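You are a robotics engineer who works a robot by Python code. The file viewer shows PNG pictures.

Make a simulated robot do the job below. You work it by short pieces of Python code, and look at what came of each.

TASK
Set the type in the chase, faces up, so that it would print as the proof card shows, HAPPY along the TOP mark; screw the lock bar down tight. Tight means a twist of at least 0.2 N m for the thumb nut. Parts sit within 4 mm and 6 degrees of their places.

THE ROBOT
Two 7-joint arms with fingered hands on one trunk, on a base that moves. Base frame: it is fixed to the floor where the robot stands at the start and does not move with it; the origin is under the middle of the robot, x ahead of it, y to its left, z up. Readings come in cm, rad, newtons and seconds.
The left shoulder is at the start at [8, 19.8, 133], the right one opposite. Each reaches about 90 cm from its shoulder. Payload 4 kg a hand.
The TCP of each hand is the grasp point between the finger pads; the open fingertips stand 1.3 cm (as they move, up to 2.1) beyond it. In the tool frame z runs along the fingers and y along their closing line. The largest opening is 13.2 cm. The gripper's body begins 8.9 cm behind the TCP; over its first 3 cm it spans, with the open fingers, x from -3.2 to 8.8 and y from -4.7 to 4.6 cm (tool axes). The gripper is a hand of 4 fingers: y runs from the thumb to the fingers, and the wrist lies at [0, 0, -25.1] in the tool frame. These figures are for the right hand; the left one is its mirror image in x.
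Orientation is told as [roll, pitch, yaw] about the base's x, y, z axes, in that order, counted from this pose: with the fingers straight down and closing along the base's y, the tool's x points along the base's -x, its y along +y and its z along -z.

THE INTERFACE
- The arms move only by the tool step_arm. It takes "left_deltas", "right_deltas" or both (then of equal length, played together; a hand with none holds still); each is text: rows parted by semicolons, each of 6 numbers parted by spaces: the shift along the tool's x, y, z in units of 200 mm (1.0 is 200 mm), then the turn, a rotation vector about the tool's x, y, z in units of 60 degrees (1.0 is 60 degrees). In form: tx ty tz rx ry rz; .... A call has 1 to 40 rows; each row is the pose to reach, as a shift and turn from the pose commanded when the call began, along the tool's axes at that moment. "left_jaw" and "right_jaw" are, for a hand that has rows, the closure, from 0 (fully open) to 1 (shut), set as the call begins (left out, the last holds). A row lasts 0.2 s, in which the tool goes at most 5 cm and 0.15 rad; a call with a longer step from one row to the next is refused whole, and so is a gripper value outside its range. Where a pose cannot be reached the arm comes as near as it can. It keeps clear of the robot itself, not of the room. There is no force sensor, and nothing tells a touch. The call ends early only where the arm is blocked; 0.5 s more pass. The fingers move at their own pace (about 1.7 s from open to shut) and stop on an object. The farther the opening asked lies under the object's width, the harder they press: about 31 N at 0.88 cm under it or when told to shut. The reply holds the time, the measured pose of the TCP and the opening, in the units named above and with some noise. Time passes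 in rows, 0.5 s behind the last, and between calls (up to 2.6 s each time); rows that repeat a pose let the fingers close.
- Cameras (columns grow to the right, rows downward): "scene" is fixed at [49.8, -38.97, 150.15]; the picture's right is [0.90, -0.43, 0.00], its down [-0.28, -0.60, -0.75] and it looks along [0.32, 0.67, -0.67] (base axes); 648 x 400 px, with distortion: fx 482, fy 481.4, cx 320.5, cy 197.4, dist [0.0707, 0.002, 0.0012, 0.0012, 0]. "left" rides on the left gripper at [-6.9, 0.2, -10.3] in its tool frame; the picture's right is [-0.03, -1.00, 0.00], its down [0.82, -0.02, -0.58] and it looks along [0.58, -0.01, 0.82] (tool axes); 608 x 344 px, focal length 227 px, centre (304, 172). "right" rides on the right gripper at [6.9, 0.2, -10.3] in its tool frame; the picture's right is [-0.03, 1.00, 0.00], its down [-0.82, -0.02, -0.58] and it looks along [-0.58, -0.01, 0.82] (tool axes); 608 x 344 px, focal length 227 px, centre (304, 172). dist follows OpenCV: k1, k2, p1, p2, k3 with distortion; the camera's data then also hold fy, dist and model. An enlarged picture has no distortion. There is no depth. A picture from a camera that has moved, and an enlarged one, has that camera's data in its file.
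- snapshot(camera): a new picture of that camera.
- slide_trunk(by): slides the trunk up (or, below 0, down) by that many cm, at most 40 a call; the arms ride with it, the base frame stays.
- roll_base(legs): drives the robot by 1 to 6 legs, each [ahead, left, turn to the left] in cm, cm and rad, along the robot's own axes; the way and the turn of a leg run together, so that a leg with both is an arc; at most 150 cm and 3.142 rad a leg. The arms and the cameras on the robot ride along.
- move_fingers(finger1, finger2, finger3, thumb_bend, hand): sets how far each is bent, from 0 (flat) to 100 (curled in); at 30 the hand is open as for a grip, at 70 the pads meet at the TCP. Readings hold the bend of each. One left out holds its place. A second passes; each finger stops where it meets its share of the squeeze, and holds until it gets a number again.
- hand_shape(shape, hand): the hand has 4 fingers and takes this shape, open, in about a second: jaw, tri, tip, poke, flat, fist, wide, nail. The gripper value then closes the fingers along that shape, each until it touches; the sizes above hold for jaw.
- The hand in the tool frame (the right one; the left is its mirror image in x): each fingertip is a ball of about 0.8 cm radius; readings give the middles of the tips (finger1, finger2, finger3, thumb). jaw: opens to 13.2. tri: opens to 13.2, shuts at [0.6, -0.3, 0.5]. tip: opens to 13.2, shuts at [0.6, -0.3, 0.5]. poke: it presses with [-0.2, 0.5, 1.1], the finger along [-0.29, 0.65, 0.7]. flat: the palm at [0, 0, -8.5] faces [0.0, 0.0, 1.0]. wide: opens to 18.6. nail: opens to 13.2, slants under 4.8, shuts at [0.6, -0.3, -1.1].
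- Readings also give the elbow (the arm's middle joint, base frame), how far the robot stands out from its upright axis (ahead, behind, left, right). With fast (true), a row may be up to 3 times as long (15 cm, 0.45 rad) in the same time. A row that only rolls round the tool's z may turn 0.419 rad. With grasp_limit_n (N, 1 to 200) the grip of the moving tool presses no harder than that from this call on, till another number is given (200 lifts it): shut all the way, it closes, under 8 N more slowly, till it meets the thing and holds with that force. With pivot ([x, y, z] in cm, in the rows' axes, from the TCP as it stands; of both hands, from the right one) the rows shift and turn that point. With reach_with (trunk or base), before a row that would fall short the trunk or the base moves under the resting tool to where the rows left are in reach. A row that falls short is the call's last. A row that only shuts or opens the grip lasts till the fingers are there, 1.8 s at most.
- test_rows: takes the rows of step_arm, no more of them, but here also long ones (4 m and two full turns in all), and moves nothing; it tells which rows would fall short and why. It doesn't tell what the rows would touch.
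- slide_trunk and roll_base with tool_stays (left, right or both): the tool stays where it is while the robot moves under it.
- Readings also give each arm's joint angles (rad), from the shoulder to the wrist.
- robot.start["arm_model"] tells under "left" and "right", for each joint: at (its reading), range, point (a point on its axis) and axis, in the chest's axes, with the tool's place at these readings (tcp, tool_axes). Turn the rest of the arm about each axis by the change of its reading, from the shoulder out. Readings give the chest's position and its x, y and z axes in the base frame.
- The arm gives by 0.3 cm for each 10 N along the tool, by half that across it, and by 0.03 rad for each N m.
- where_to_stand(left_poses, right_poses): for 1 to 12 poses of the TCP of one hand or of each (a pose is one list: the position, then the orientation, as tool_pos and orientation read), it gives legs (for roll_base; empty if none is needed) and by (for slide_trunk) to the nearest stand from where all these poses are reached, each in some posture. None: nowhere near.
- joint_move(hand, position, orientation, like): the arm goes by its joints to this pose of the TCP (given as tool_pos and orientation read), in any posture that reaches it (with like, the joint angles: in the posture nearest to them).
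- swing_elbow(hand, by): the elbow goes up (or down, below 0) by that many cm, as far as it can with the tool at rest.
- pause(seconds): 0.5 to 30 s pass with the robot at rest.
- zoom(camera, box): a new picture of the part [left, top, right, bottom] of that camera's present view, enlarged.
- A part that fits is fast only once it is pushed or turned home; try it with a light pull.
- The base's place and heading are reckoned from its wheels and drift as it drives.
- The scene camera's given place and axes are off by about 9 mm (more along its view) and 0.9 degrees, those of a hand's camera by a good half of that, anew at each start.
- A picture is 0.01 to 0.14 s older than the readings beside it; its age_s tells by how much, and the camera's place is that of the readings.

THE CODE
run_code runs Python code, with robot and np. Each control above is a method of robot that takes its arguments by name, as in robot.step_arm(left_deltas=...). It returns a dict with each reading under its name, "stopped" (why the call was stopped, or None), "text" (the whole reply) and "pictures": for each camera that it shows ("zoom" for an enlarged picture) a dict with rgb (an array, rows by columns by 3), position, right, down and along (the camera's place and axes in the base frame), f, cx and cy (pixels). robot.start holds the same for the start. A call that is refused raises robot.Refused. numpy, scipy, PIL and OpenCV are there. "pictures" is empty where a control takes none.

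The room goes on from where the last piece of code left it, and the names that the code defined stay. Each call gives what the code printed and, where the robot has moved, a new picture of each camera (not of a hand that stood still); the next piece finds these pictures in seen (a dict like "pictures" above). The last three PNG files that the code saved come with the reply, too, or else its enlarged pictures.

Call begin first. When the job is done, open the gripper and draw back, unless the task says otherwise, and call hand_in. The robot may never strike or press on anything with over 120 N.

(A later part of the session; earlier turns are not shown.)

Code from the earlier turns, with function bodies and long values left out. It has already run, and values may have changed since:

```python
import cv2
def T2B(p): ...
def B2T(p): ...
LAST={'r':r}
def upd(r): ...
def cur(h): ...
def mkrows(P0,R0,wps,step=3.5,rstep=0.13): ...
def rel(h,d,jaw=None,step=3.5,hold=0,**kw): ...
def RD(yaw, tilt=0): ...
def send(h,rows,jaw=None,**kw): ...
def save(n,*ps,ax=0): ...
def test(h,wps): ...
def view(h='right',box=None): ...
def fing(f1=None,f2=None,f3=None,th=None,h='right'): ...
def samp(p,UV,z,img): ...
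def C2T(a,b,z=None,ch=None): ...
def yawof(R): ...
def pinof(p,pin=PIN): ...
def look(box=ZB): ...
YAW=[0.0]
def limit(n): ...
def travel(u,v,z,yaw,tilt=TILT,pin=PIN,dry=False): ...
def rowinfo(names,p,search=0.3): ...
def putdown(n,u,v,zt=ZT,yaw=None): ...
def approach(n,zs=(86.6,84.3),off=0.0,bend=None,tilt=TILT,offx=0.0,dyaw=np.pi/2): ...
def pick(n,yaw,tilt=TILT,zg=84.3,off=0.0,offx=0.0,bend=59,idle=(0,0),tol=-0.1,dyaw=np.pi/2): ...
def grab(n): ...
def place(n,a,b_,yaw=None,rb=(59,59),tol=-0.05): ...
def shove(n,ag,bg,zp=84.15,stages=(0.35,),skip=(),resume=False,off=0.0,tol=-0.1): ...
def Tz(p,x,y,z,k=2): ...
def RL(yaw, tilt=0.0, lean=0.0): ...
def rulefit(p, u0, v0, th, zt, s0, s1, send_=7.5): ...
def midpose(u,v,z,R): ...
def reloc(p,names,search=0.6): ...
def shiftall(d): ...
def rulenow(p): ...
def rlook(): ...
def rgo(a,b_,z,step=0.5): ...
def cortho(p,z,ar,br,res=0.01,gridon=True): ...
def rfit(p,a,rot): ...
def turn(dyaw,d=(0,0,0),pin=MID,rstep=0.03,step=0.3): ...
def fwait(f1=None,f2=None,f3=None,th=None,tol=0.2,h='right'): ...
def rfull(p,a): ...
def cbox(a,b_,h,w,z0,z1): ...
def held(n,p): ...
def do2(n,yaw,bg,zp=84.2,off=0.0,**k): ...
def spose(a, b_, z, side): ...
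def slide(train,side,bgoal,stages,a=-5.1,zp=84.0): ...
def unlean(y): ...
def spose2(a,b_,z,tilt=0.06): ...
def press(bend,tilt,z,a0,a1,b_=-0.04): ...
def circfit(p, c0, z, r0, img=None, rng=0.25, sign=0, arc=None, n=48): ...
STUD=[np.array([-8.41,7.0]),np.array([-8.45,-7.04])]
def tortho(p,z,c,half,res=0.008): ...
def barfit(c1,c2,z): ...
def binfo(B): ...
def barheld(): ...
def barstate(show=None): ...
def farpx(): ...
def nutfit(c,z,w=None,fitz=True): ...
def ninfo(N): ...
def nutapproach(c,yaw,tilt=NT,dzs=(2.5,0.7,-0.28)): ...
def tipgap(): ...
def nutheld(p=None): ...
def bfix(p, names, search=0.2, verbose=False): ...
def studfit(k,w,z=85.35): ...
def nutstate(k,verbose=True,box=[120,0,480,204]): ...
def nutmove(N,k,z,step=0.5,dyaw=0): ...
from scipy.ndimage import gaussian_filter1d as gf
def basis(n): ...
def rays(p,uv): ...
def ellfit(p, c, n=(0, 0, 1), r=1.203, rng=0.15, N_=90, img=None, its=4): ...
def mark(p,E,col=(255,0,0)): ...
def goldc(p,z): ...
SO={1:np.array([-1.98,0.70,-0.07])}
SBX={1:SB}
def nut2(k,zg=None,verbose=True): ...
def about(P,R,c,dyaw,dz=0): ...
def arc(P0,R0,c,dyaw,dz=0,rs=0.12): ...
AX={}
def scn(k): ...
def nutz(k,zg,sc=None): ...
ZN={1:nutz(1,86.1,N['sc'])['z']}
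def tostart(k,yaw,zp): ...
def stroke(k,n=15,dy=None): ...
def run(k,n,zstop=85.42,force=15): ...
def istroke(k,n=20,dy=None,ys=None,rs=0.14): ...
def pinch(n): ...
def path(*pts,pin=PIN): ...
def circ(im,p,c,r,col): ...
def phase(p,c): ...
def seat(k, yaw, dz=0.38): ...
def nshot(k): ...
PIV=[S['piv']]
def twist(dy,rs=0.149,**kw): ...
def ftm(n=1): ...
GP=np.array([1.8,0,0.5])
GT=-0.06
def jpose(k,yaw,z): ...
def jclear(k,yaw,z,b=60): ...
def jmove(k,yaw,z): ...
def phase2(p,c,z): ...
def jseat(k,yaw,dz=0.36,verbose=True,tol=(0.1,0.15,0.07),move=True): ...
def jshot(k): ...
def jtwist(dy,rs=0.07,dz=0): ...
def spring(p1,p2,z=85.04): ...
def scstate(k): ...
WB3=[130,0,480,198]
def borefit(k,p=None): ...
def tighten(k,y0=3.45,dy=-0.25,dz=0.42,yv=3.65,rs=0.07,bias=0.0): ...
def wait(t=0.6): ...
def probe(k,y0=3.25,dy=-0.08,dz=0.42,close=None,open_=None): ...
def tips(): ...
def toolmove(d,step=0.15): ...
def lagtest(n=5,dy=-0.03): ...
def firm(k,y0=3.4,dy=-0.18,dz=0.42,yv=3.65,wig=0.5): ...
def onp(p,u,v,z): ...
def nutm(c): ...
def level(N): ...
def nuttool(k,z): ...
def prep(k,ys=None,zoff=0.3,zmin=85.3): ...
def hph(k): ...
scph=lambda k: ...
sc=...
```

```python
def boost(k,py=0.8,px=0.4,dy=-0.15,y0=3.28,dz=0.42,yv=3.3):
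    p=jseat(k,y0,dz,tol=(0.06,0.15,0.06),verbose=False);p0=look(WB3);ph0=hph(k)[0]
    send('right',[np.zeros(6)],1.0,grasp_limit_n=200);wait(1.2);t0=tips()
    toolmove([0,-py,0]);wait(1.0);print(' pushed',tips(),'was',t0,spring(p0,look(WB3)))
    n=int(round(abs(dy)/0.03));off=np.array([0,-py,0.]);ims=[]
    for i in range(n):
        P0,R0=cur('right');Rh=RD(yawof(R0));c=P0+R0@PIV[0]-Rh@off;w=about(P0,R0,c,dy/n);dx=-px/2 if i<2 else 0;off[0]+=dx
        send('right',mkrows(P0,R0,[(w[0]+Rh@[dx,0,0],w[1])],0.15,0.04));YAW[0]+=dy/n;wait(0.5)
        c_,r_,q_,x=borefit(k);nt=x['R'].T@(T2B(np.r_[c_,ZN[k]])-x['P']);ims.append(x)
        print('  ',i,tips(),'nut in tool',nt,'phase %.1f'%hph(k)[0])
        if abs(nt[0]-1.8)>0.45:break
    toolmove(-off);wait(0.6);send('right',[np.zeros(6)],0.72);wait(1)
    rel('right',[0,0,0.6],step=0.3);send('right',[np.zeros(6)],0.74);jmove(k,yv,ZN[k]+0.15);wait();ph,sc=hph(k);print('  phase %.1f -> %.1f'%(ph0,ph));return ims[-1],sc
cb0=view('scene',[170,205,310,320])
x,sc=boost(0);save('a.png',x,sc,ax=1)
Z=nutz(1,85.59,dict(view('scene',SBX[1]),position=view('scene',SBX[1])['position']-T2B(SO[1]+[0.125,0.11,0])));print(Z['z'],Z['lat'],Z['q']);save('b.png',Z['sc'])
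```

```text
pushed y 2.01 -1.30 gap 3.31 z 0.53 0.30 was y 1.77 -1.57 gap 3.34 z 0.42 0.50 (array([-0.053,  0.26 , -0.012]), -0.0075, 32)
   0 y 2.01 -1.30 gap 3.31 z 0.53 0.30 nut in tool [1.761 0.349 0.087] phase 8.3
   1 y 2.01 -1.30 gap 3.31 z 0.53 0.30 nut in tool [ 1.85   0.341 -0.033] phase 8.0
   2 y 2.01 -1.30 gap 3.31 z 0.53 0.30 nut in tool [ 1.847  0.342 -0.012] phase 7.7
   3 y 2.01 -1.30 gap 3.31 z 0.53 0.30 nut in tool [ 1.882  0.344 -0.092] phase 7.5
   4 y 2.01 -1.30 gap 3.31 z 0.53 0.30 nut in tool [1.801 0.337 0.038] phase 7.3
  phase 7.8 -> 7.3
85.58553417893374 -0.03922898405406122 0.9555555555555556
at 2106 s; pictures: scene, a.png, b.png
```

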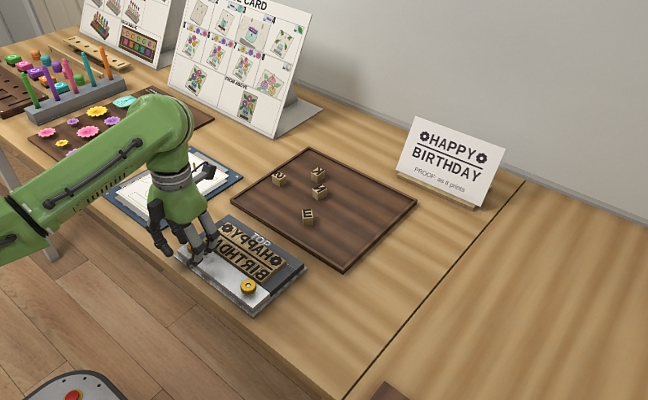

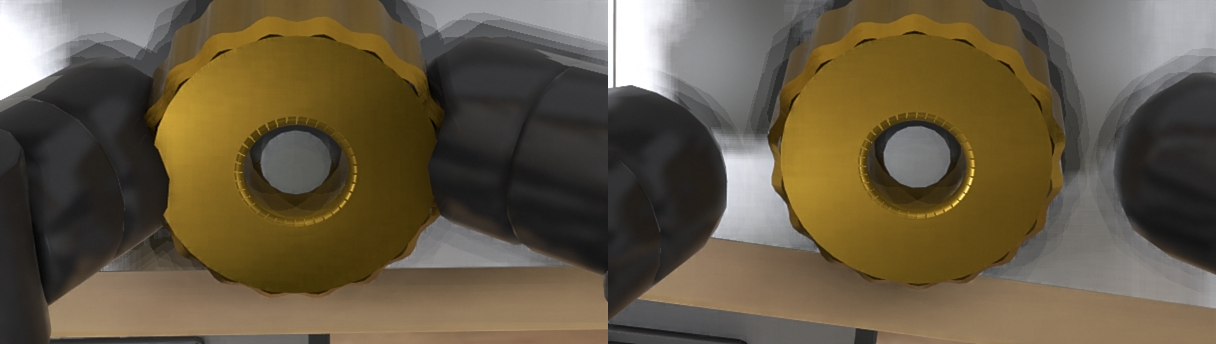

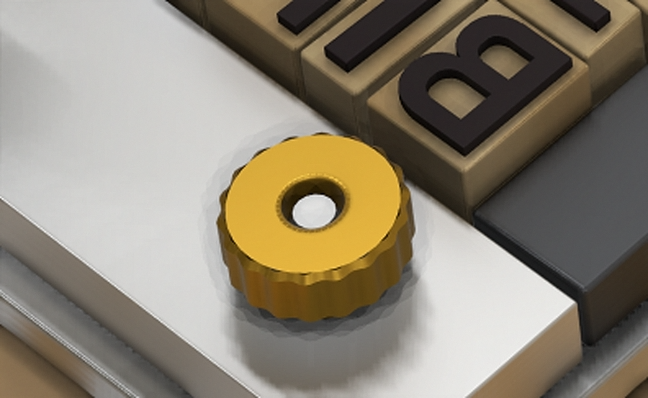

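```python
def nutin(k):
    c_,r_,q_,x=borefit(k);return x['R'].T@(T2B(np.r_[c_,ZN[k]])-x['P']),x
p=jseat(0,3.28,0.36,tol=(0.06,0.15,0.06),verbose=False);print(PIV[0],hph(0)[0]);p0=look(WB3)
limit(200);fing(78,None,None,78);wait(1.5);print('closed',tips(),nutin(0)[0],spring(p0,look(WB3)))
ims=[]
for d_ in (-0.6,-0.6):
    toolmove([0,d_,0]);wait(1.5);nt,x=nutin(0);print('push',d_,tips(),nt,'z %.2f'%pinof(x,GP)[2]);ims.append(x)
save('a.png',*ims,ax=1)
```

```text
[1.816 0.074 0.181] 7.34656911337263
closed y 2.42 -0.94 gap 3.36 z 0.51 0.30 [1.777 0.689 0.057] (array([-0.067,  0.637, -0.163]), 0.0064, 39)
push -0.6 y 2.70 -0.78 gap 3.48 z 0.59 0.10 [1.753 1.001 0.125] z 85.19
push -0.6 y 3.12 0.01 gap 3.11 z 0.74 -0.32 [1.824 1.368 0.357] z 85.44
at 2119 s; pictures: scene, right, a.png
```

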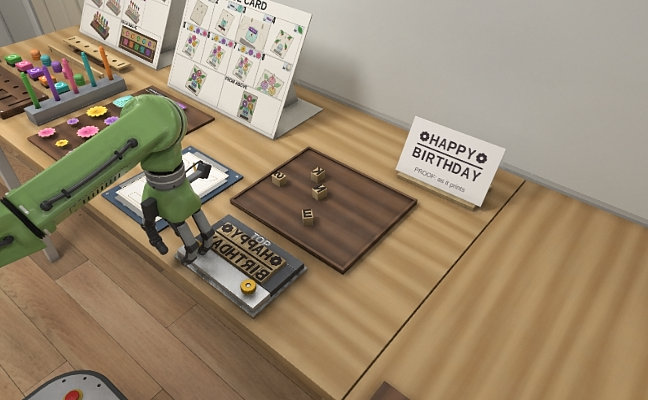

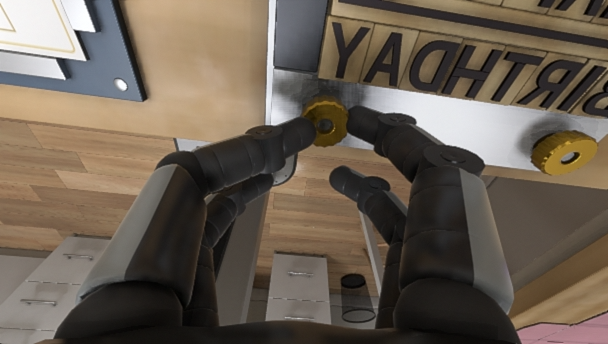

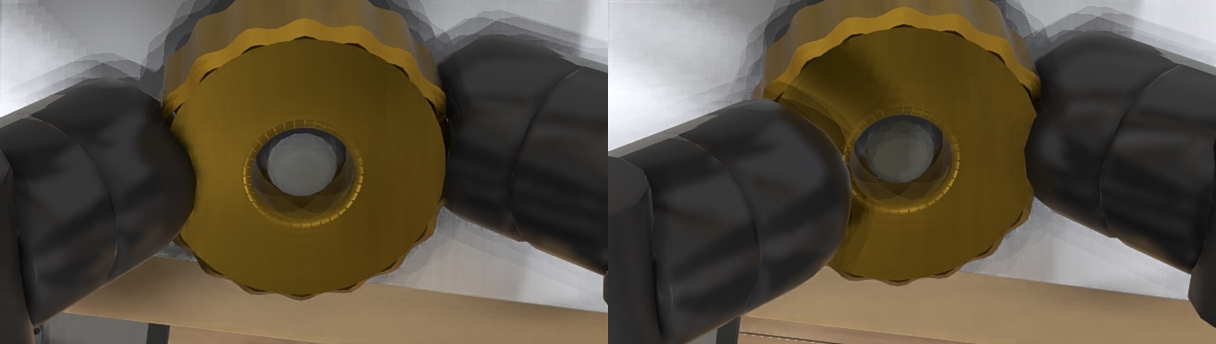

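```python
fing(50,None,None,52);wait(1);print(tips());rel('right',[0,0,0.5],step=0.3);toolmove([0,1.2,0],step=0.3);wait()
fwait(59,None,None,59,tol=0.3);wait();nt,x=nutin(0);print(tips(),nt,'phase',hph(0)[0]);save('a.png',x)
```

```text
y 4.05 -3.80 gap 7.85 z 0.47 0.49
y 2.68 -2.71 gap 5.39 z 0.61 0.55 [1.733 0.161 0.682] phase 8.386203606436144
at 2125 s; pictures: scene, right, a.png
```

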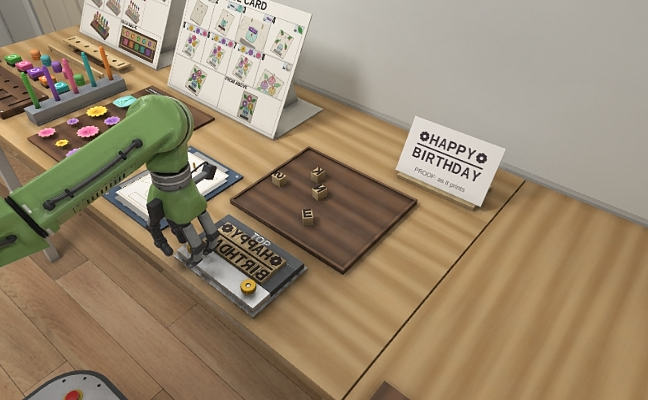

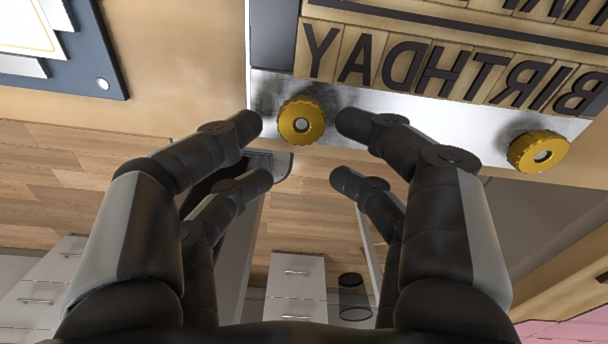

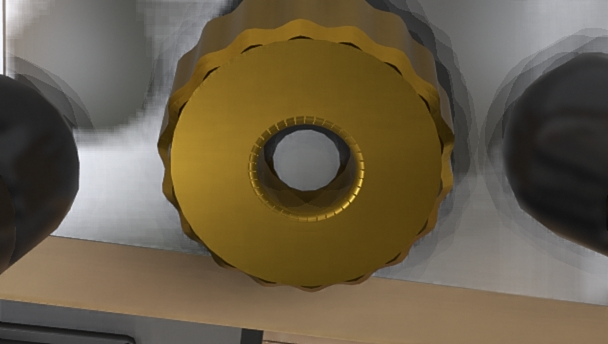

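```python
def strong(k,y0=3.28,dz=0.42,sh=1.0):
    p=jseat(k,y0,dz,tol=(0.06,0.15,0.06),verbose=False);ph=hph(k)[0];print('seat',PIV[0],'phase %.1f'%ph)
    limit(200);rel('right',[0,0,0.5],step=0.25);fwait(None,None,None,53,tol=0.3);toolmove([0,sh+PIV[0][1],0],step=0.3);rel('right',[0,0,-0.5],step=0.25);wait()
    for it in range(3):
        nt,x=nutin(k);e=np.array([nt[0]-1.84,nt[1]+sh,0]);ez=ZN[k]-dz-pinof(x,GP)[2];print('  aside',nt,'ez %.2f'%ez)
        if abs(e[0])<0.07 and abs(e[1])<0.15 and abs(ez)<0.08 or it==2:break
        toolmove(e+[0,0,-ez]);wait()
    fing(70,None,None,None);wait(1.2);print('  finger',tips(),nutin(k)[0])
    fing(None,None,None,71);wait(1.5);print('  thumb',tips(),nutin(k)[0])
    toolmove([0,-sh/2,0]);wait(1.0);toolmove([0,-sh/2,0]);wait(1.5);nt,x=nutin(k);print('  centred',tips(),nt,'z %.2f'%pinof(x,GP)[2]);return x,ph
x,ph0=strong(0);save('a.png',x)
```

```text
seat [1.812 0.054 0.093] phase 8.4
  aside [ 1.837 -1.066  0.171] ez -0.10
  aside [ 1.908 -1.047 -0.005] ez 0.08
  finger y 0.71 -3.63 gap 4.34 z 0.73 0.59 [ 1.846 -1.196  0.234]
  thumb y 1.26 -2.34 gap 3.60 z 0.89 1.03 [ 1.85  -0.594  0.458]
  centred y 1.55 -1.75 gap 3.30 z 0.94 0.92 [ 1.856 -0.077  0.432] z 85.51
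at 2142 s; pictures: scene, right, a.png
```

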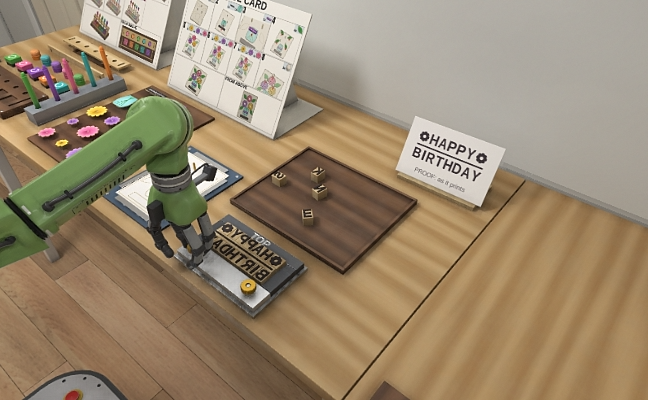

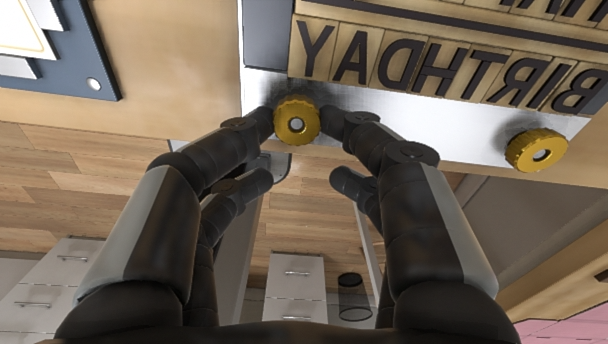

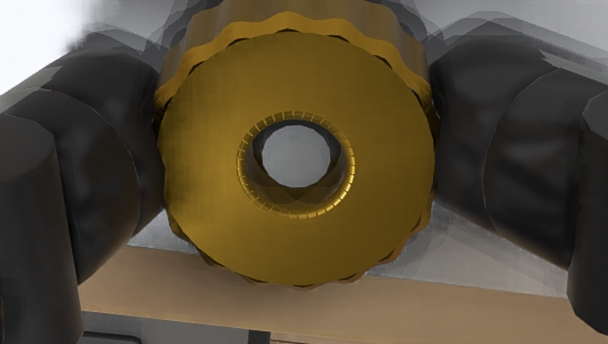

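```python
rel('right',[0,0,0.3],step=0.15);wait()
def twistmon(k,n=7,step=-0.03):
    nt,x=nutin(k);PIV[0]=nt.copy();PIV[0][1]=0.0;prev=look(WB3);tot=0;print('start',tips(),nt,'phase %.1f'%hph(k)[0])
    for i in range(n):
        P0,R0=cur('right');send('right',mkrows(P0,R0,arc(P0,R0,P0+R0@PIV[0],step,0,rs=0.035),5,0.04));YAW[0]+=step;wait(0.5)
        pa=look(WB3);tot+=spring(prev,pa)[1];prev=pa;nt,x=nutin(k)
        print('  ',i,'hand %.4f of %.2f'%(tot,step*(i+1)),tips(),nt,'phase %.1f'%hph(k)[0])
        if abs(nt[0]-1.83)>0.25:break
    return prev,x
pa,x=twistmon(0);save('a.png',x)
```

```text
start y 1.71 -1.75 gap 3.46 z 0.95 0.92 [ 1.833 -0.043  0.51 ] phase 8.4
   0 hand -0.0261 of -0.03 y 1.71 -1.75 gap 3.46 z 0.95 0.92 [ 1.823 -0.044  0.484] phase 8.4
   1 hand -0.0565 of -0.06 y 1.71 -1.75 gap 3.46 z 0.95 0.92 [ 1.767 -0.037  0.565] phase 8.3
   2 hand -0.0894 of -0.09 y 1.71 -1.75 gap 3.46 z 0.95 0.92 [ 1.813 -0.037  0.547] phase 8.3
   3 hand -0.1156 of -0.12 y 1.71 -1.75 gap 3.46 z 0.95 0.92 [ 1.876 -0.034  0.401] phase 8.3
   4 hand -0.1432 of -0.15 y 1.71 -1.75 gap 3.46 z 0.95 0.92 [ 1.855 -0.028  0.465] phase 8.0
   5 hand -0.1716 of -0.18 y 1.71 -1.75 gap 3.46 z 0.95 0.92 [ 1.807 -0.046  0.561] phase 8.0
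   6 hand -0.1999 of -0.21 y 1.71 -1.75 gap 3.46 z 0.95 0.92 [ 1.834 -0.044  0.505] phase 7.8
at 2150 s; pictures: scene, right, a.png
```

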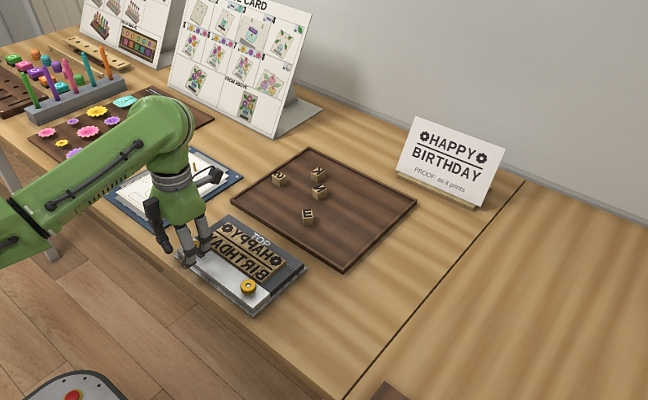

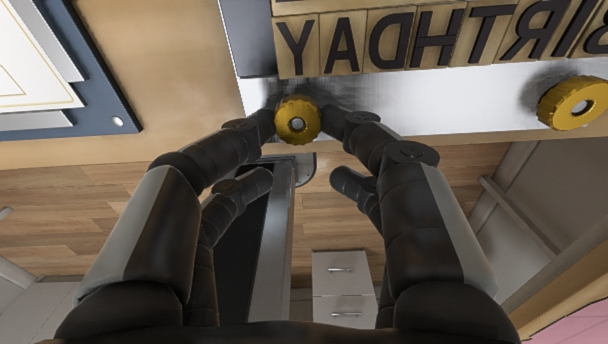

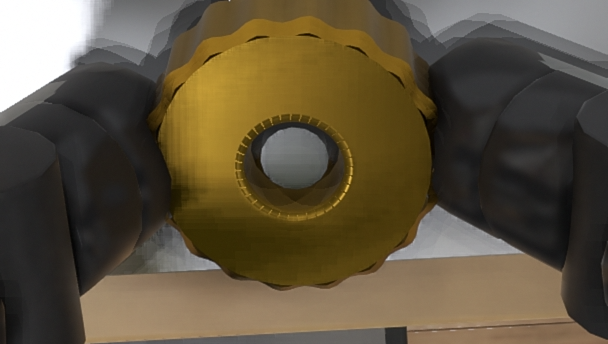

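```python
fing(58,None,None,58);wait(1.2);print('release',spring(pa,look(WB3)),tips())
rel('right',[0,0,0.4],step=0.3);upd(robot.hand_shape(shape='jaw',hand='right')) if False else None
send('right',[np.zeros(6)],0.74);wait(1);print(LAST['r']['right_shape'],LAST['r']['right_fingertips'])
def wedge(k,y0=3.28,dz=0.42,back=0.9,pushes=(0.15,0.25,0.25,0.2,0.15,0,0),step=-0.03,yv=3.3):
    p=jseat(k,y0,dz,tol=(0.08,0.12,0.06),verbose=False);ph0=hph(k)[0]
    toolmove([PIV[0][0]-1.8-back,0,0],step=0.3);wait();n0=nutin(k)[0]
    send('right',[np.zeros(6)],1.0,grasp_limit_n=200);wait(1.2);nt,x=nutin(k);print('open',n0,'closed',nt,tips(),'phase %.1f'%ph0)
    off=0
    if nt[0]<1.8+1.25:
      for dx in pushes:
        P0,R0=cur('right');Rh=RD(yawof(R0));c=P0+R0@n0-Rh@[off,0,0]
        # rows count from the commanded pose: turn about the nut, which lies at n0 less the push so far
        w=about(P0,R0,c,step);send('right',mkrows(P0,R0,[(w[0]+Rh@[dx,0,0],w[1])],0.15,0.04));YAW[0]+=step;off+=dx;wait(0.5)
        nt,x=nutin(k);print('   push %.2f'%off,tips(),nt,'arm give %.2f'%(nt[0]-n0[0]+off),'phase %.1f'%hph(k)[0])
        if nt[0]<1.8+0.25 or nt[0]>1.8+1.3:break
    toolmove([-(nt[0]-n0[0]+off)*0.8,0,0],step=0.3);wait(0.5);send('right',[np.zeros(6)],0.72);wait(1)
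    rel('right',[0,0,0.6],step=0.3);send('right',[np.zeros(6)],0.74);jmove(k,yv,ZN[k]+0.15);wait();ph,sc=hph(k);print('  phase %.1f -> %.1f'%(ph0,ph),'stud',borefit(k)[0]);return x,sc
x,sc=wedge(0);save('a.png',x,sc,ax=1)
```

```text
release (array([-0.018, -0.124,  0.187]), -0.0088, 45) y 2.54 -3.67 gap 6.21 z 1.18 0.78
jaw [[1.83, 2.55, 0.48], [-1.8, 2.53, 0.55], [-1.74, -2.54, 0.47], [1.78, -2.5, 0.5]]
open [ 2.718  0.049 -0.014] closed [ 3.286  0.028 -0.342] y 0.73 -0.41 gap 1.14 z 0.05 0.08 phase 8.2
  phase 8.2 -> 6.2 stud [62.011 -1.98 ]
at 2169 s; pictures: scene, right, a.png
```

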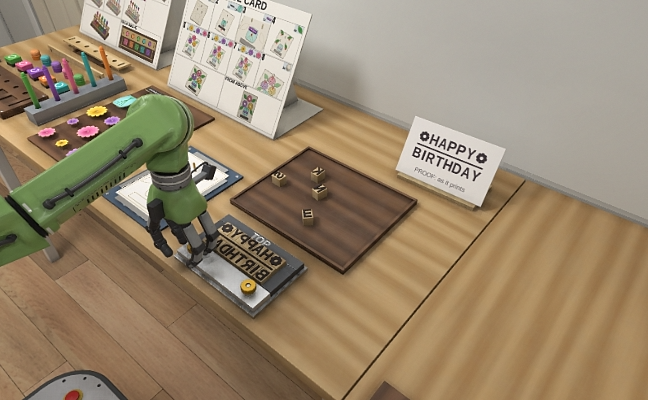

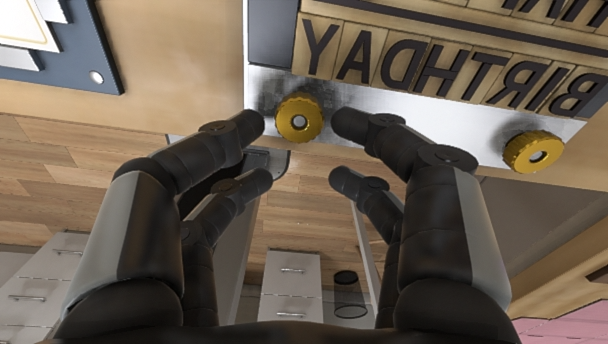

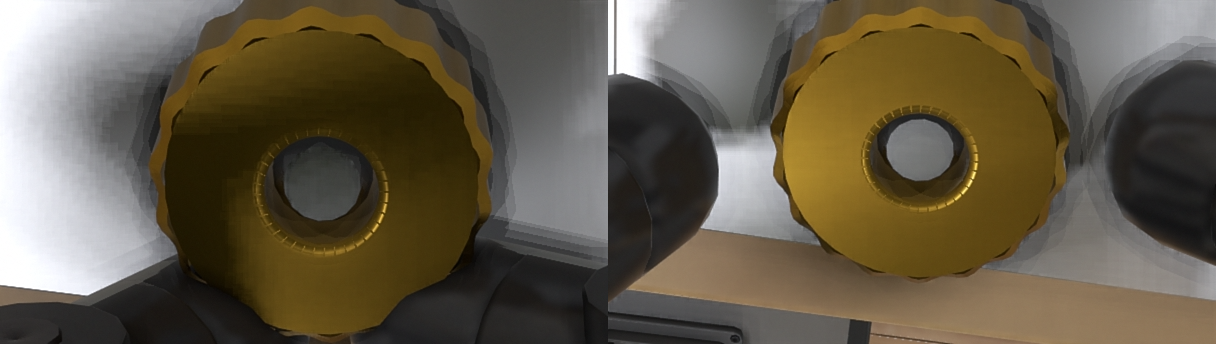

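```python
def wedge(k,y0=3.28,dz=0.42,jw=0.915,pre=0.55,pushes=(0.15,0.2,0.2,0.15,0.1,0,0),step=-0.03,yv=3.3):
    p=jseat(k,y0,dz,tol=(0.08,0.1,0.06),verbose=False);ph0=hph(k)[0]
    toolmove([PIV[0][0]-1.8-1.6,PIV[0][1],0],step=0.3);send('right',[np.zeros(6)],jw);wait(1.0);n0=nutin(k)[0];print('behind',n0,tips(),'phase %.1f'%ph0)
    off=n0[0]-1.8-0.97+pre;toolmove([off,0,0],step=0.2);wait();nt,x=nutin(k);print('rested',nt,tips(),'give %.2f'%(nt[0]-n0[0]+off))
    send('right',[np.zeros(6)],1.0,grasp_limit_n=200);wait(1.2);nt,x=nutin(k);print('closed',nt,tips(),'give %.2f'%(nt[0]-n0[0]+off),'phase %.1f'%hph(k)[0])
    if 1.8+0.3<nt[0]<1.8+1.3:
      for dx in pushes:
        P0,R0=cur('right');Rh=RD(yawof(R0));c=P0+R0@n0-Rh@[off,0,0]
        w=about(P0,R0,c,step);send('right',mkrows(P0,R0,[(w[0]+Rh@[dx,0,0],w[1])],0.15,0.04));YAW[0]+=step;off+=dx;wait(0.5)
        nt,x=nutin(k);print('   push',tips(),nt,'give %.2f'%(nt[0]-n0[0]+off),'phase %.1f'%hph(k)[0])
        if nt[0]<1.8+0.25 or nt[0]>1.8+1.35:break
    toolmove([-(nt[0]-n0[0]+off)*0.9,0,0],step=0.3);wait(0.5);send('right',[np.zeros(6)],0.72);wait(1)
    rel('right',[0,0,0.6],step=0.3);send('right',[np.zeros(6)],0.74);jmove(k,yv,ZN[k]+0.15);wait();ph,sc=hph(k);print('  phase %.1f -> %.1f'%(ph0,ph),'stud',borefit(k)[0]);return x,sc
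def chasecheck():
    a=view('scene',[170,205,310,320]);g1,g2=[cv2.cvtColor(i['rgb'],cv2.COLOR_RGB2GRAY).astype(np.float32) for i in (cb0,a)]
    h,w=g1.shape;sl=(slice(int(.5*h),h),slice(int(.42*w),w));print('chase shift px',cv2.phaseCorrelate(g1[sl],g2[sl]))
chasecheck()
x,sc=wedge(0);save('a.png',x,sc,ax=1);chasecheck()
```

```text
chase shift px ((-0.00032622520683389666, 0.0138980775759876), 0.9841256258636712)
behind [ 3.352  0.02  -0.095] y 0.81 -1.13 gap 1.94 z 0.48 0.39 phase 6.3
rested [ 3.076 -0.023 -0.077] y 1.23 -1.29 gap 2.52 z 0.52 0.61 give 0.86
closed [ 3.208 -0.253 -0.144] y 0.88 0.20 gap 0.68 z 0.42 0.09 give 0.99 phase 6.2
  phase 6.3 -> 5.8 stud [61.942 -1.906]
chase shift px ((-0.00892801102759222, -0.0021481148026225583), 0.9868303286532562)
at 2186 s; pictures: scene, a.png
```

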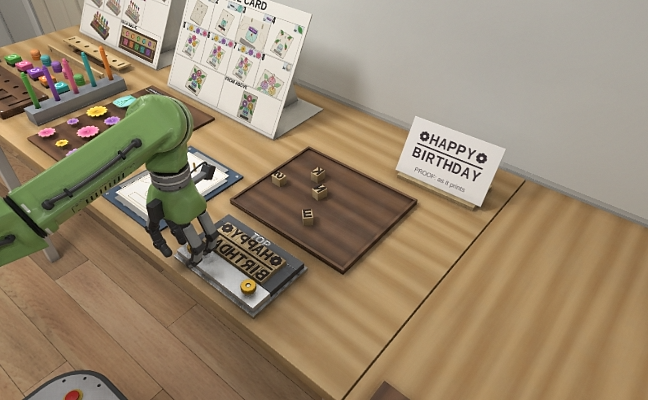

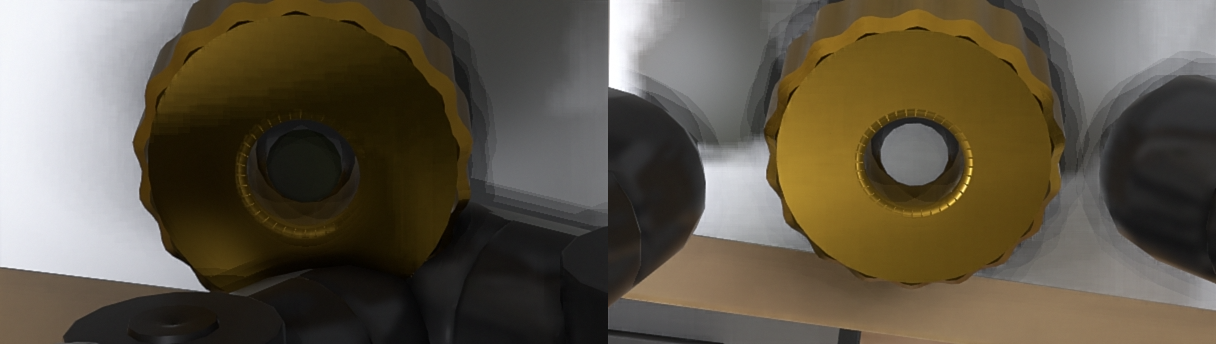

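```python
x,ph0=strong(0,dz=0.40)
rel('right',[0,0,0.25],step=0.15);fing(None,None,None,78);wait(1.2);print('thumb',tips(),nutin(0)[0])
for d_ in (-0.4,-0.4,-0.3):
    toolmove([0,d_,0]);wait(1.5);nt,x=nutin(0);print('push',d_,tips(),nt,'z %.2f'%pinof(x,GP)[2])
    if abs(nt[0]-1.83)>0.3 or LAST['r']['right_fingertips'][3][2]<0.4:break
save('a.png',x)
```

```text
seat [ 1.799 -0.041  0.133] phase 5.7
  aside [ 1.931 -0.953  0.188] ez -0.10
  aside [ 1.756 -0.997  0.053] ez 0.05
  aside [ 1.945 -1.018 -0.092] ez 0.18
  finger y 0.83 -3.65 gap 4.48 z 0.82 0.59 [ 1.873 -1.115  0.186]
  thumb y 1.16 -2.34 gap 3.50 z 1.01 1.01 [ 1.837 -0.573  0.481]
  centred y 1.67 -1.82 gap 3.49 z 1.07 0.95 [ 1.898 -0.045  0.389] z 85.46
thumb y 2.01 -1.45 gap 3.46 z 1.15 0.65 [1.875 0.266 0.553]
push -0.4 y 2.21 -1.26 gap 3.47 z 1.18 0.55 [1.881 0.492 0.552] z 85.62
push -0.4 y 2.48 -0.84 gap 3.32 z 1.21 0.54 [1.862 0.791 0.625] z 85.69
push -0.3 y 2.68 -0.59 gap 3.27 z 1.29 0.35 [1.841 1.    0.716] z 85.78
at 2214 s; pictures: scene, right, a.png
```

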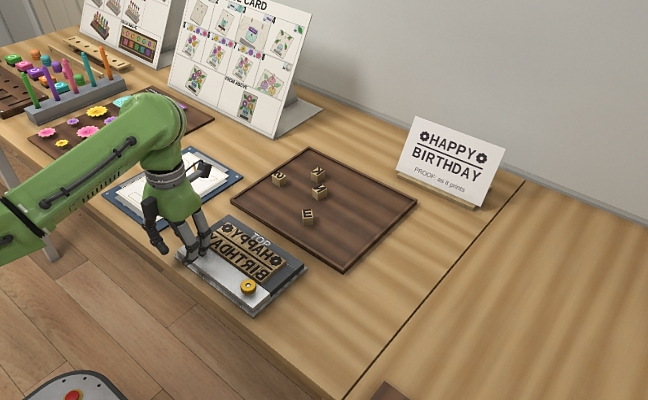

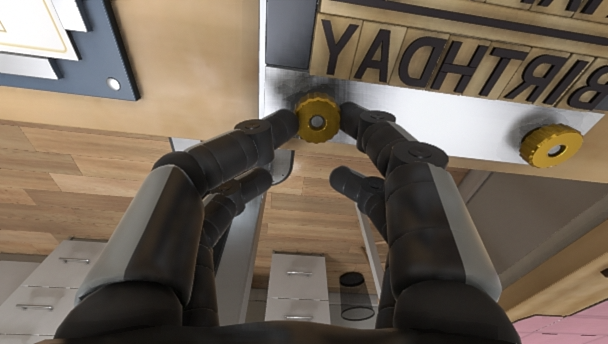

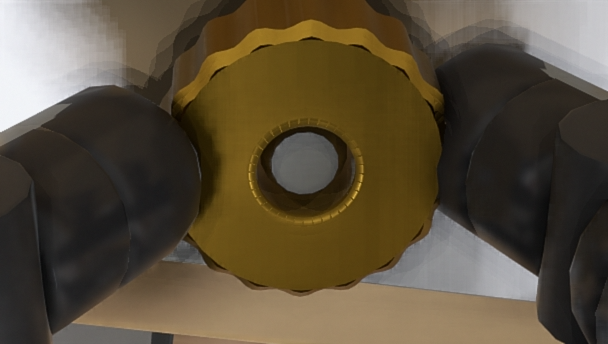

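```python
def twistmon(k,n=7,step=-0.03,py=0.0):
    nt,x=nutin(k);PIV[0]=nt.copy();PIV[0][1]=py;prev=look(WB3);tot=0;print('start',tips(),nt,'phase %.1f'%hph(k)[0])
    for i in range(n):
        P0,R0=cur('right');send('right',mkrows(P0,R0,arc(P0,R0,P0+R0@PIV[0],step,0,rs=0.035),5,0.04));YAW[0]+=step;wait(0.5)
        pa=look(WB3);tot+=spring(prev,pa)[1];prev=pa;nt,x=nutin(k);f=np.array(LAST['r']['right_fingertips'])
        print('  ',i,'hand %.4f of %.2f'%(tot,step*(i+1)),tips(),nt,'phase %.1f'%hph(k)[0])
        if abs(nt[0]-1.83)>0.25 or f[0,1]-f[3,1]<2.95:break
    return prev,x
pa,x=twistmon(0,n=6,py=1.05);save('a.png',x)
```

```text
start y 2.68 -0.59 gap 3.27 z 1.29 0.35 [1.841 1.    0.716] phase 6.1
   0 hand -0.0259 of -0.03 y 2.78 -0.46 gap 3.24 z 1.35 0.28 [1.812 1.108 0.804] phase 6.1
   1 hand -0.0583 of -0.06 y 2.78 -0.02 gap 2.80 z 1.35 0.06 [1.871 1.04  0.855] phase 5.8
at 2216 s; pictures: scene, right, a.png
```

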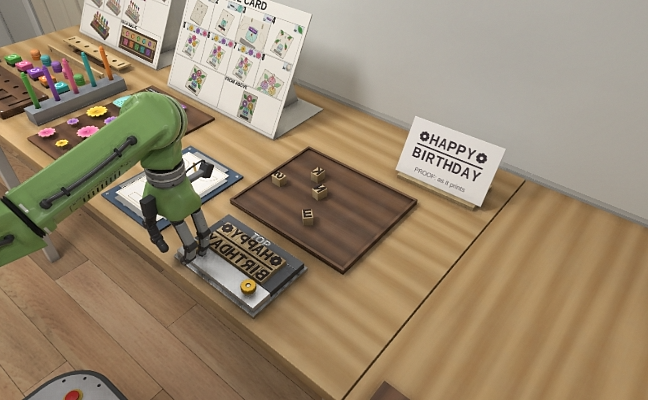

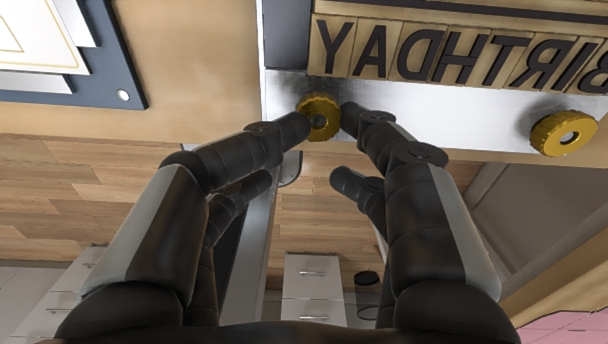

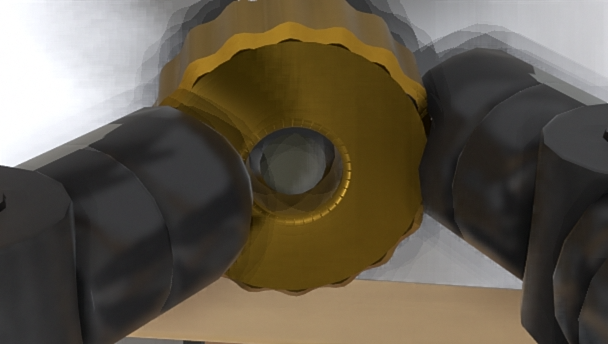

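```python
fing(50,None,None,52);wait(1);rel('right',[0,0,0.6],step=0.3);wait();print(tips());toolmove([0,1.1,0],step=0.3);wait()
send('right',[np.zeros(6)],0.74);wait(1);jmove(0,3.3,ZN[0]+0.15);wait();ph,sc=hph(0);print(tips(),'phase',ph);chasecheck();save('a.png',sc)
```

```text
y 4.08 -3.80 gap 7.88 z 0.63 0.49
y 2.47 -2.61 gap 5.08 z 0.50 0.50 phase 6.307968251783369
chase shift px ((0.002874470653239314, -0.004524199905560522), 0.9884962579607963)
at 2224 s; pictures: scene, right, a.png
```

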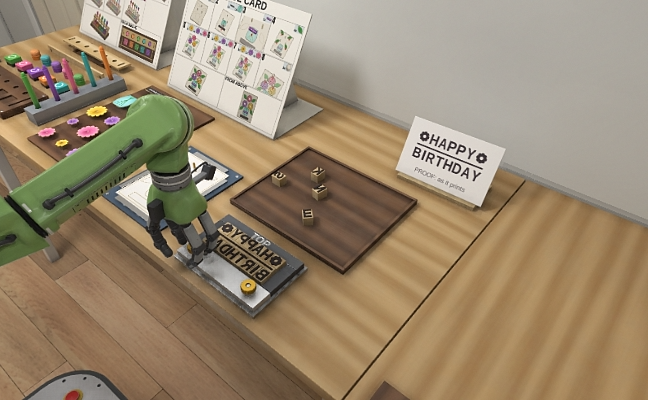

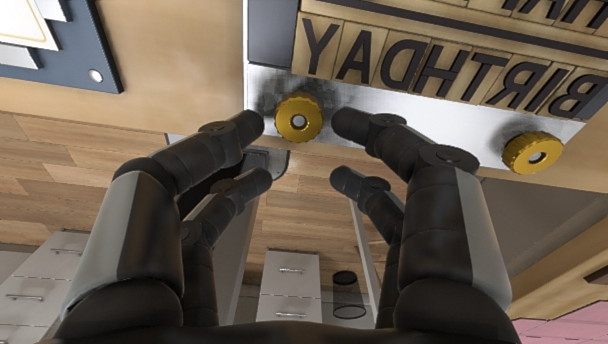

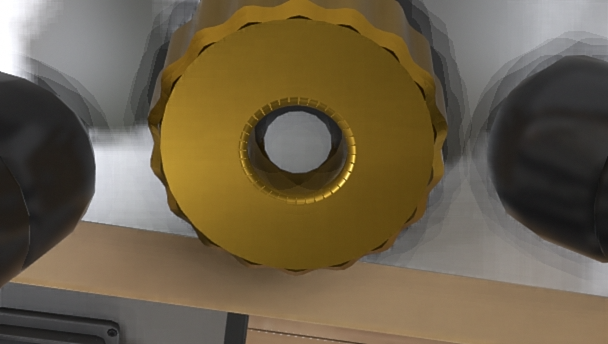

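```python
for y0 in (3.12,3.42,2.95):sc=firm(0,y0=y0,dy=-0.21,yv=3.3,dz=0.47,wig=0)
save('a.png',sc)
```

```text
pivot [1.728 0.061 0.084] y 1.66 -1.69 gap 3.35 z 0.36 0.43 | y 1.66 -1.58 gap 3.24 z 0.36 0.50 | y 2.72 -2.70 gap 5.42 z 0.49 0.55 
  turned -0.2011 of -0.21, release (array([-0.003, -0.174,  0.096]), -0.0086, 26) = 0.29 Nm
  phase 1.8
pivot [1.766 0.033 0.064] y 1.88 -1.82 gap 3.70 z 0.46 0.55 | y 1.83 -1.62 gap 3.45 z 0.41 0.49 | y 3.24 -2.75 gap 5.99 z 0.62 0.54 
  turned -0.2006 of -0.21, release (array([ 0.056, -0.079,  0.172]), -0.0033, 40) = 0.11 Nm
  phase 2.1
pivot [1.815 0.121 0.051] y 1.73 -1.53 gap 3.26 z 0.42 0.40 | y 1.66 -1.53 gap 3.19 z 0.43 0.40 | y 2.70 -2.73 gap 5.43 z 0.48 0.48 
  turned -0.2033 of -0.21, release (array([-0.036, -0.069,  0.078]), -0.0083, 34) = 0.28 Nm
  phase 16.3
at 2282 s; pictures: scene, a.png
```

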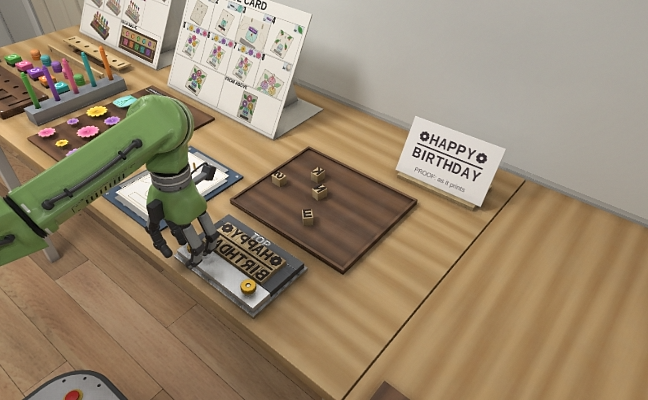

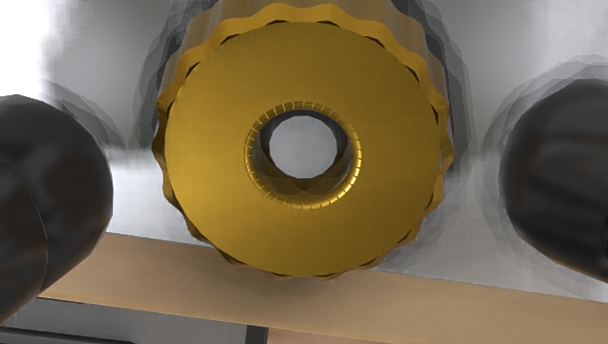

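```python
print(jclear(0,2.6,85.1))
for y0 in (2.85,3.02):sc=firm(0,y0=y0,dy=-0.21,yv=3.3,dz=0.47,wig=0)
chasecheck();save('a.png',sc)
```

```text
[('bar', 0.32), ('wallL', 0.61), ('Y1', 0.83)]
pivot [1.77  0.011 0.055] y 1.72 -1.61 gap 3.33 z 0.33 0.43 | y 1.72 -1.57 gap 3.29 z 0.33 0.55 | y 2.67 -2.53 gap 5.20 z 0.50 0.59 
  turned -0.1977 of -0.21, release (array([ 0.01 , -0.101,  0.078]), -0.0082, 29) = 0.27 Nm
  phase 10.0
pivot [1.797 0.084 0.063] y 1.71 -1.60 gap 3.31 z 0.37 0.32 | y 1.71 -1.58 gap 3.29 z 0.37 0.39 | y 2.68 -2.59 gap 5.27 z 0.55 0.50 
  turned -0.1955 of -0.21, release (array([-0.054, -0.057,  0.099]), -0.0116, 33) = 0.39 Nm
  phase 10.1
chase shift px ((-0.006925756336642053, -0.01393720594043657), 0.9866688507298629)
at 2320 s; pictures: scene, a.png
```

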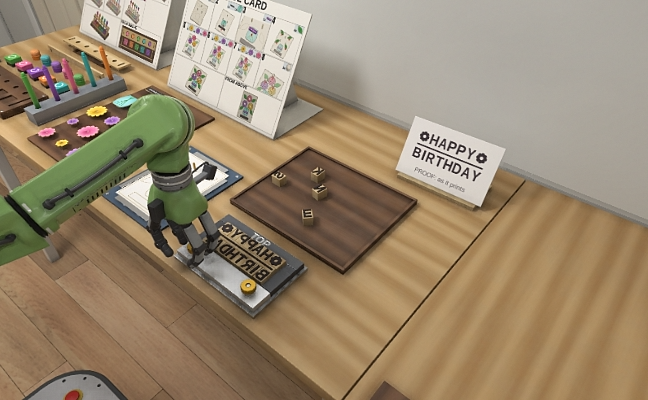

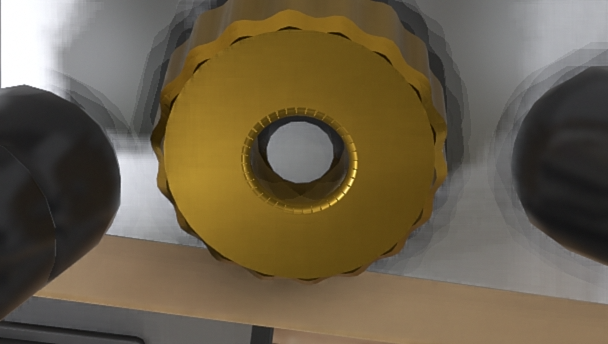

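```python
jmove(0,3.2,88.3);AX[1]=C2T(*STUD[1])+(AX[0]-C2T(*STUD[0]));print(AX[1])
t=travel(*AX[1],88.3,3.3,GT,GP,dry=True);print(t)
if t.startswith('every'):
    travel(*AX[1],88.3,3.3,GT,GP);print(test('right',path([*AX[1],85.1,3.6,GT],[*AX[1],85.1,2.9,GT],pin=GP)))
    travel(*AX[1],86.9,3.3,GT,GP);wait();c,r,q,p=borefit(1);print(c,r,q,pinof(p,GP));AX[1]=0.5*(AX[1]+c)
    jmove(1,3.3,ZN[1]+0.15);wait();ph,sc=hph(1);print('phase',ph);save('a.png',sc)
```

```text
[ 61.563 -15.901]
every row is in reach
STOPPED stopped in row 2 (right hand): the arm was blocked (arm near the robot's body); the commanded pose is now the measured one
Traceback (most recent call last):
  File "code203", line 4, in <module>
    travel(*AX[1],88.3,3.3,GT,GP);print(test('right',path([*AX[1],85.1,3.6,GT],[*AX[1],85.1,2.9,GT],pin=GP)))
    ~~~~~~^^^^^^^^^^^^^^^^^^^^^^^
  File "code50", line 11, in travel
    YAW[0]=yawof(rr);raise RuntimeError('travel fell short %.2f %.3f'%(e,er))
                     ^^^^^^^^^^^^^^^^^^^^^^^^^^^^^^^^^^^^^^^^^^^^^^^^^^^^^^^^
RuntimeError: travel fell short 13.96 0.093
at 2323 s; pictures: scene, right
```

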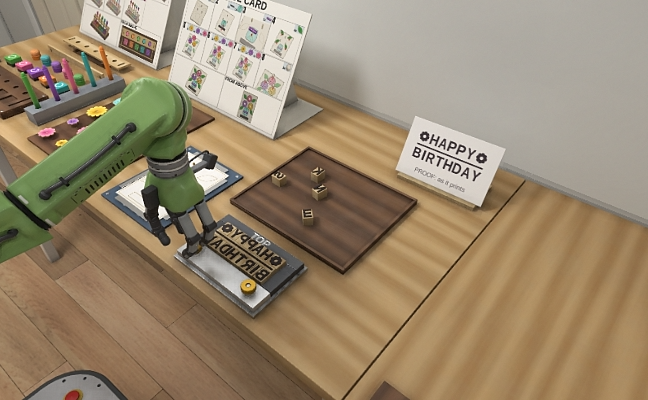

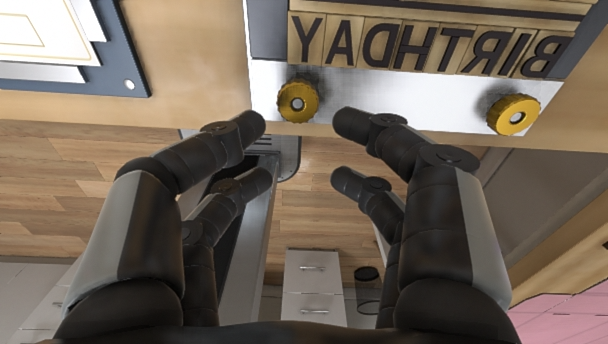

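```python
print(LAST['r']['right_joint angles'],LAST['r']['right_elbow'],B2T(cur('right')[0]))
r=upd(robot.slide_trunk(by=1.0))
r=upd(robot.roll_base(legs=[[-1,-14,0]]));print(r['stopped'],r['robot x, y, heading'],r['chest position']);wait()
P0,R0=cur('right');print(B2T(P0+R0@GP),yawof(R0));YAW[0]=yawof(R0)
c,r_,q,p=borefit(1);print(c,r_,q,AX[1]);save('a.png',p)
```

```text
[0.07, -0.724, 1.206, 1.389, 2.152, 2.494, -2.697] [28.46, 14.0, 108.37] [60.198 -2.228 88.91 ]
None [17.56, 15.1, 0.427] [17.91, 15.41, 134.87]
[ 60.86  -15.77   89.322] 3.2062402794728824
[ 61.591 -16.083] 0.2997942878895973 1.0 [ 61.563 -15.901]
at 2326 s; pictures: scene, right, left, a.png
```

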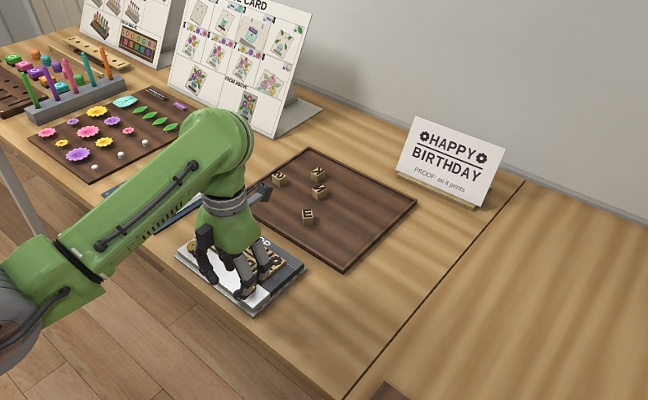

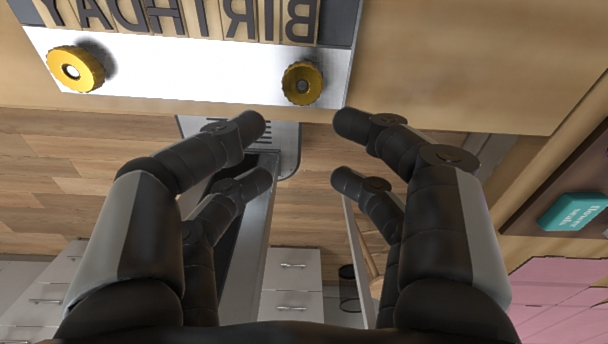

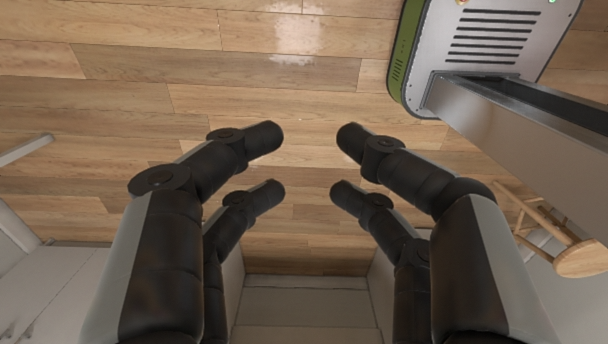

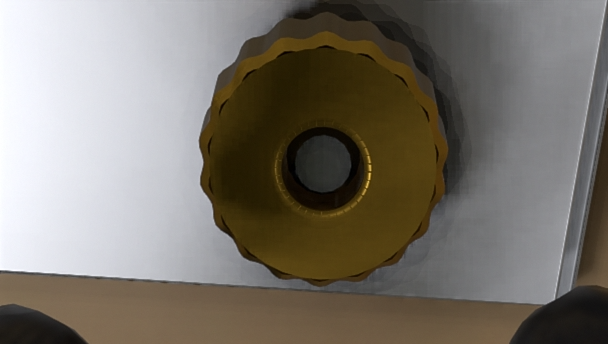

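```python
AX[1]=c.copy();shiftall(c-C2T(*STUD[1]))
jmove(1,3.3,88.6);jmove(1,3.3,86.9);jmove(1,3.3,ZN[1]+0.15);wait();print('phase',hph(1)[0])
for y0 in (3.6,3.25,3.12):sc=firm(1,y0=y0,dy=-0.21,yv=3.3,dz=0.46,wig=0)
chasecheck();save('a.png',sc)
```

```text
phase 0.04146617341661473
pivot [ 1.739 -0.04   0.139] y 1.69 -1.60 gap 3.29 z 0.40 0.35 | y 1.58 -1.70 gap 3.28 z 0.38 0.43 | y 2.62 -2.59 gap 5.21 z 0.50 0.46 
  turned -0.1891 of -0.21, release (array([ 0.013, -0.12 ,  0.078]), -0.01, 49) = 0.33 Nm
  phase 0.0
pivot [1.782 0.036 0.034] y 1.71 -1.68 gap 3.39 z 0.49 0.39 | y 1.71 -1.67 gap 3.38 z 0.49 0.45 | y 2.58 -2.69 gap 5.27 z 0.61 0.45 
  turned -0.1931 of -0.21, release (array([ 0.081, -0.129,  0.06 ]), -0.012, 39) = 0.40 Nm
  phase 13.8
pivot [ 1.748 -0.051  0.099] y 1.55 -1.65 gap 3.20 z 0.42 0.41 | y 1.56 -1.69 gap 3.25 z 0.39 0.43 | y 2.62 -2.64 gap 5.26 z 0.50 0.55 
  turned -0.2105 of -0.21, release (array([-0.498,  0.121, -0.077]), -0.0011, 47) = 0.04 Nm
  phase 12.3
chase shift px ((-0.10428938085442496, -0.09607972589512315), 0.39388685976465543)
at 2385 s; pictures: scene, right, a.png
```

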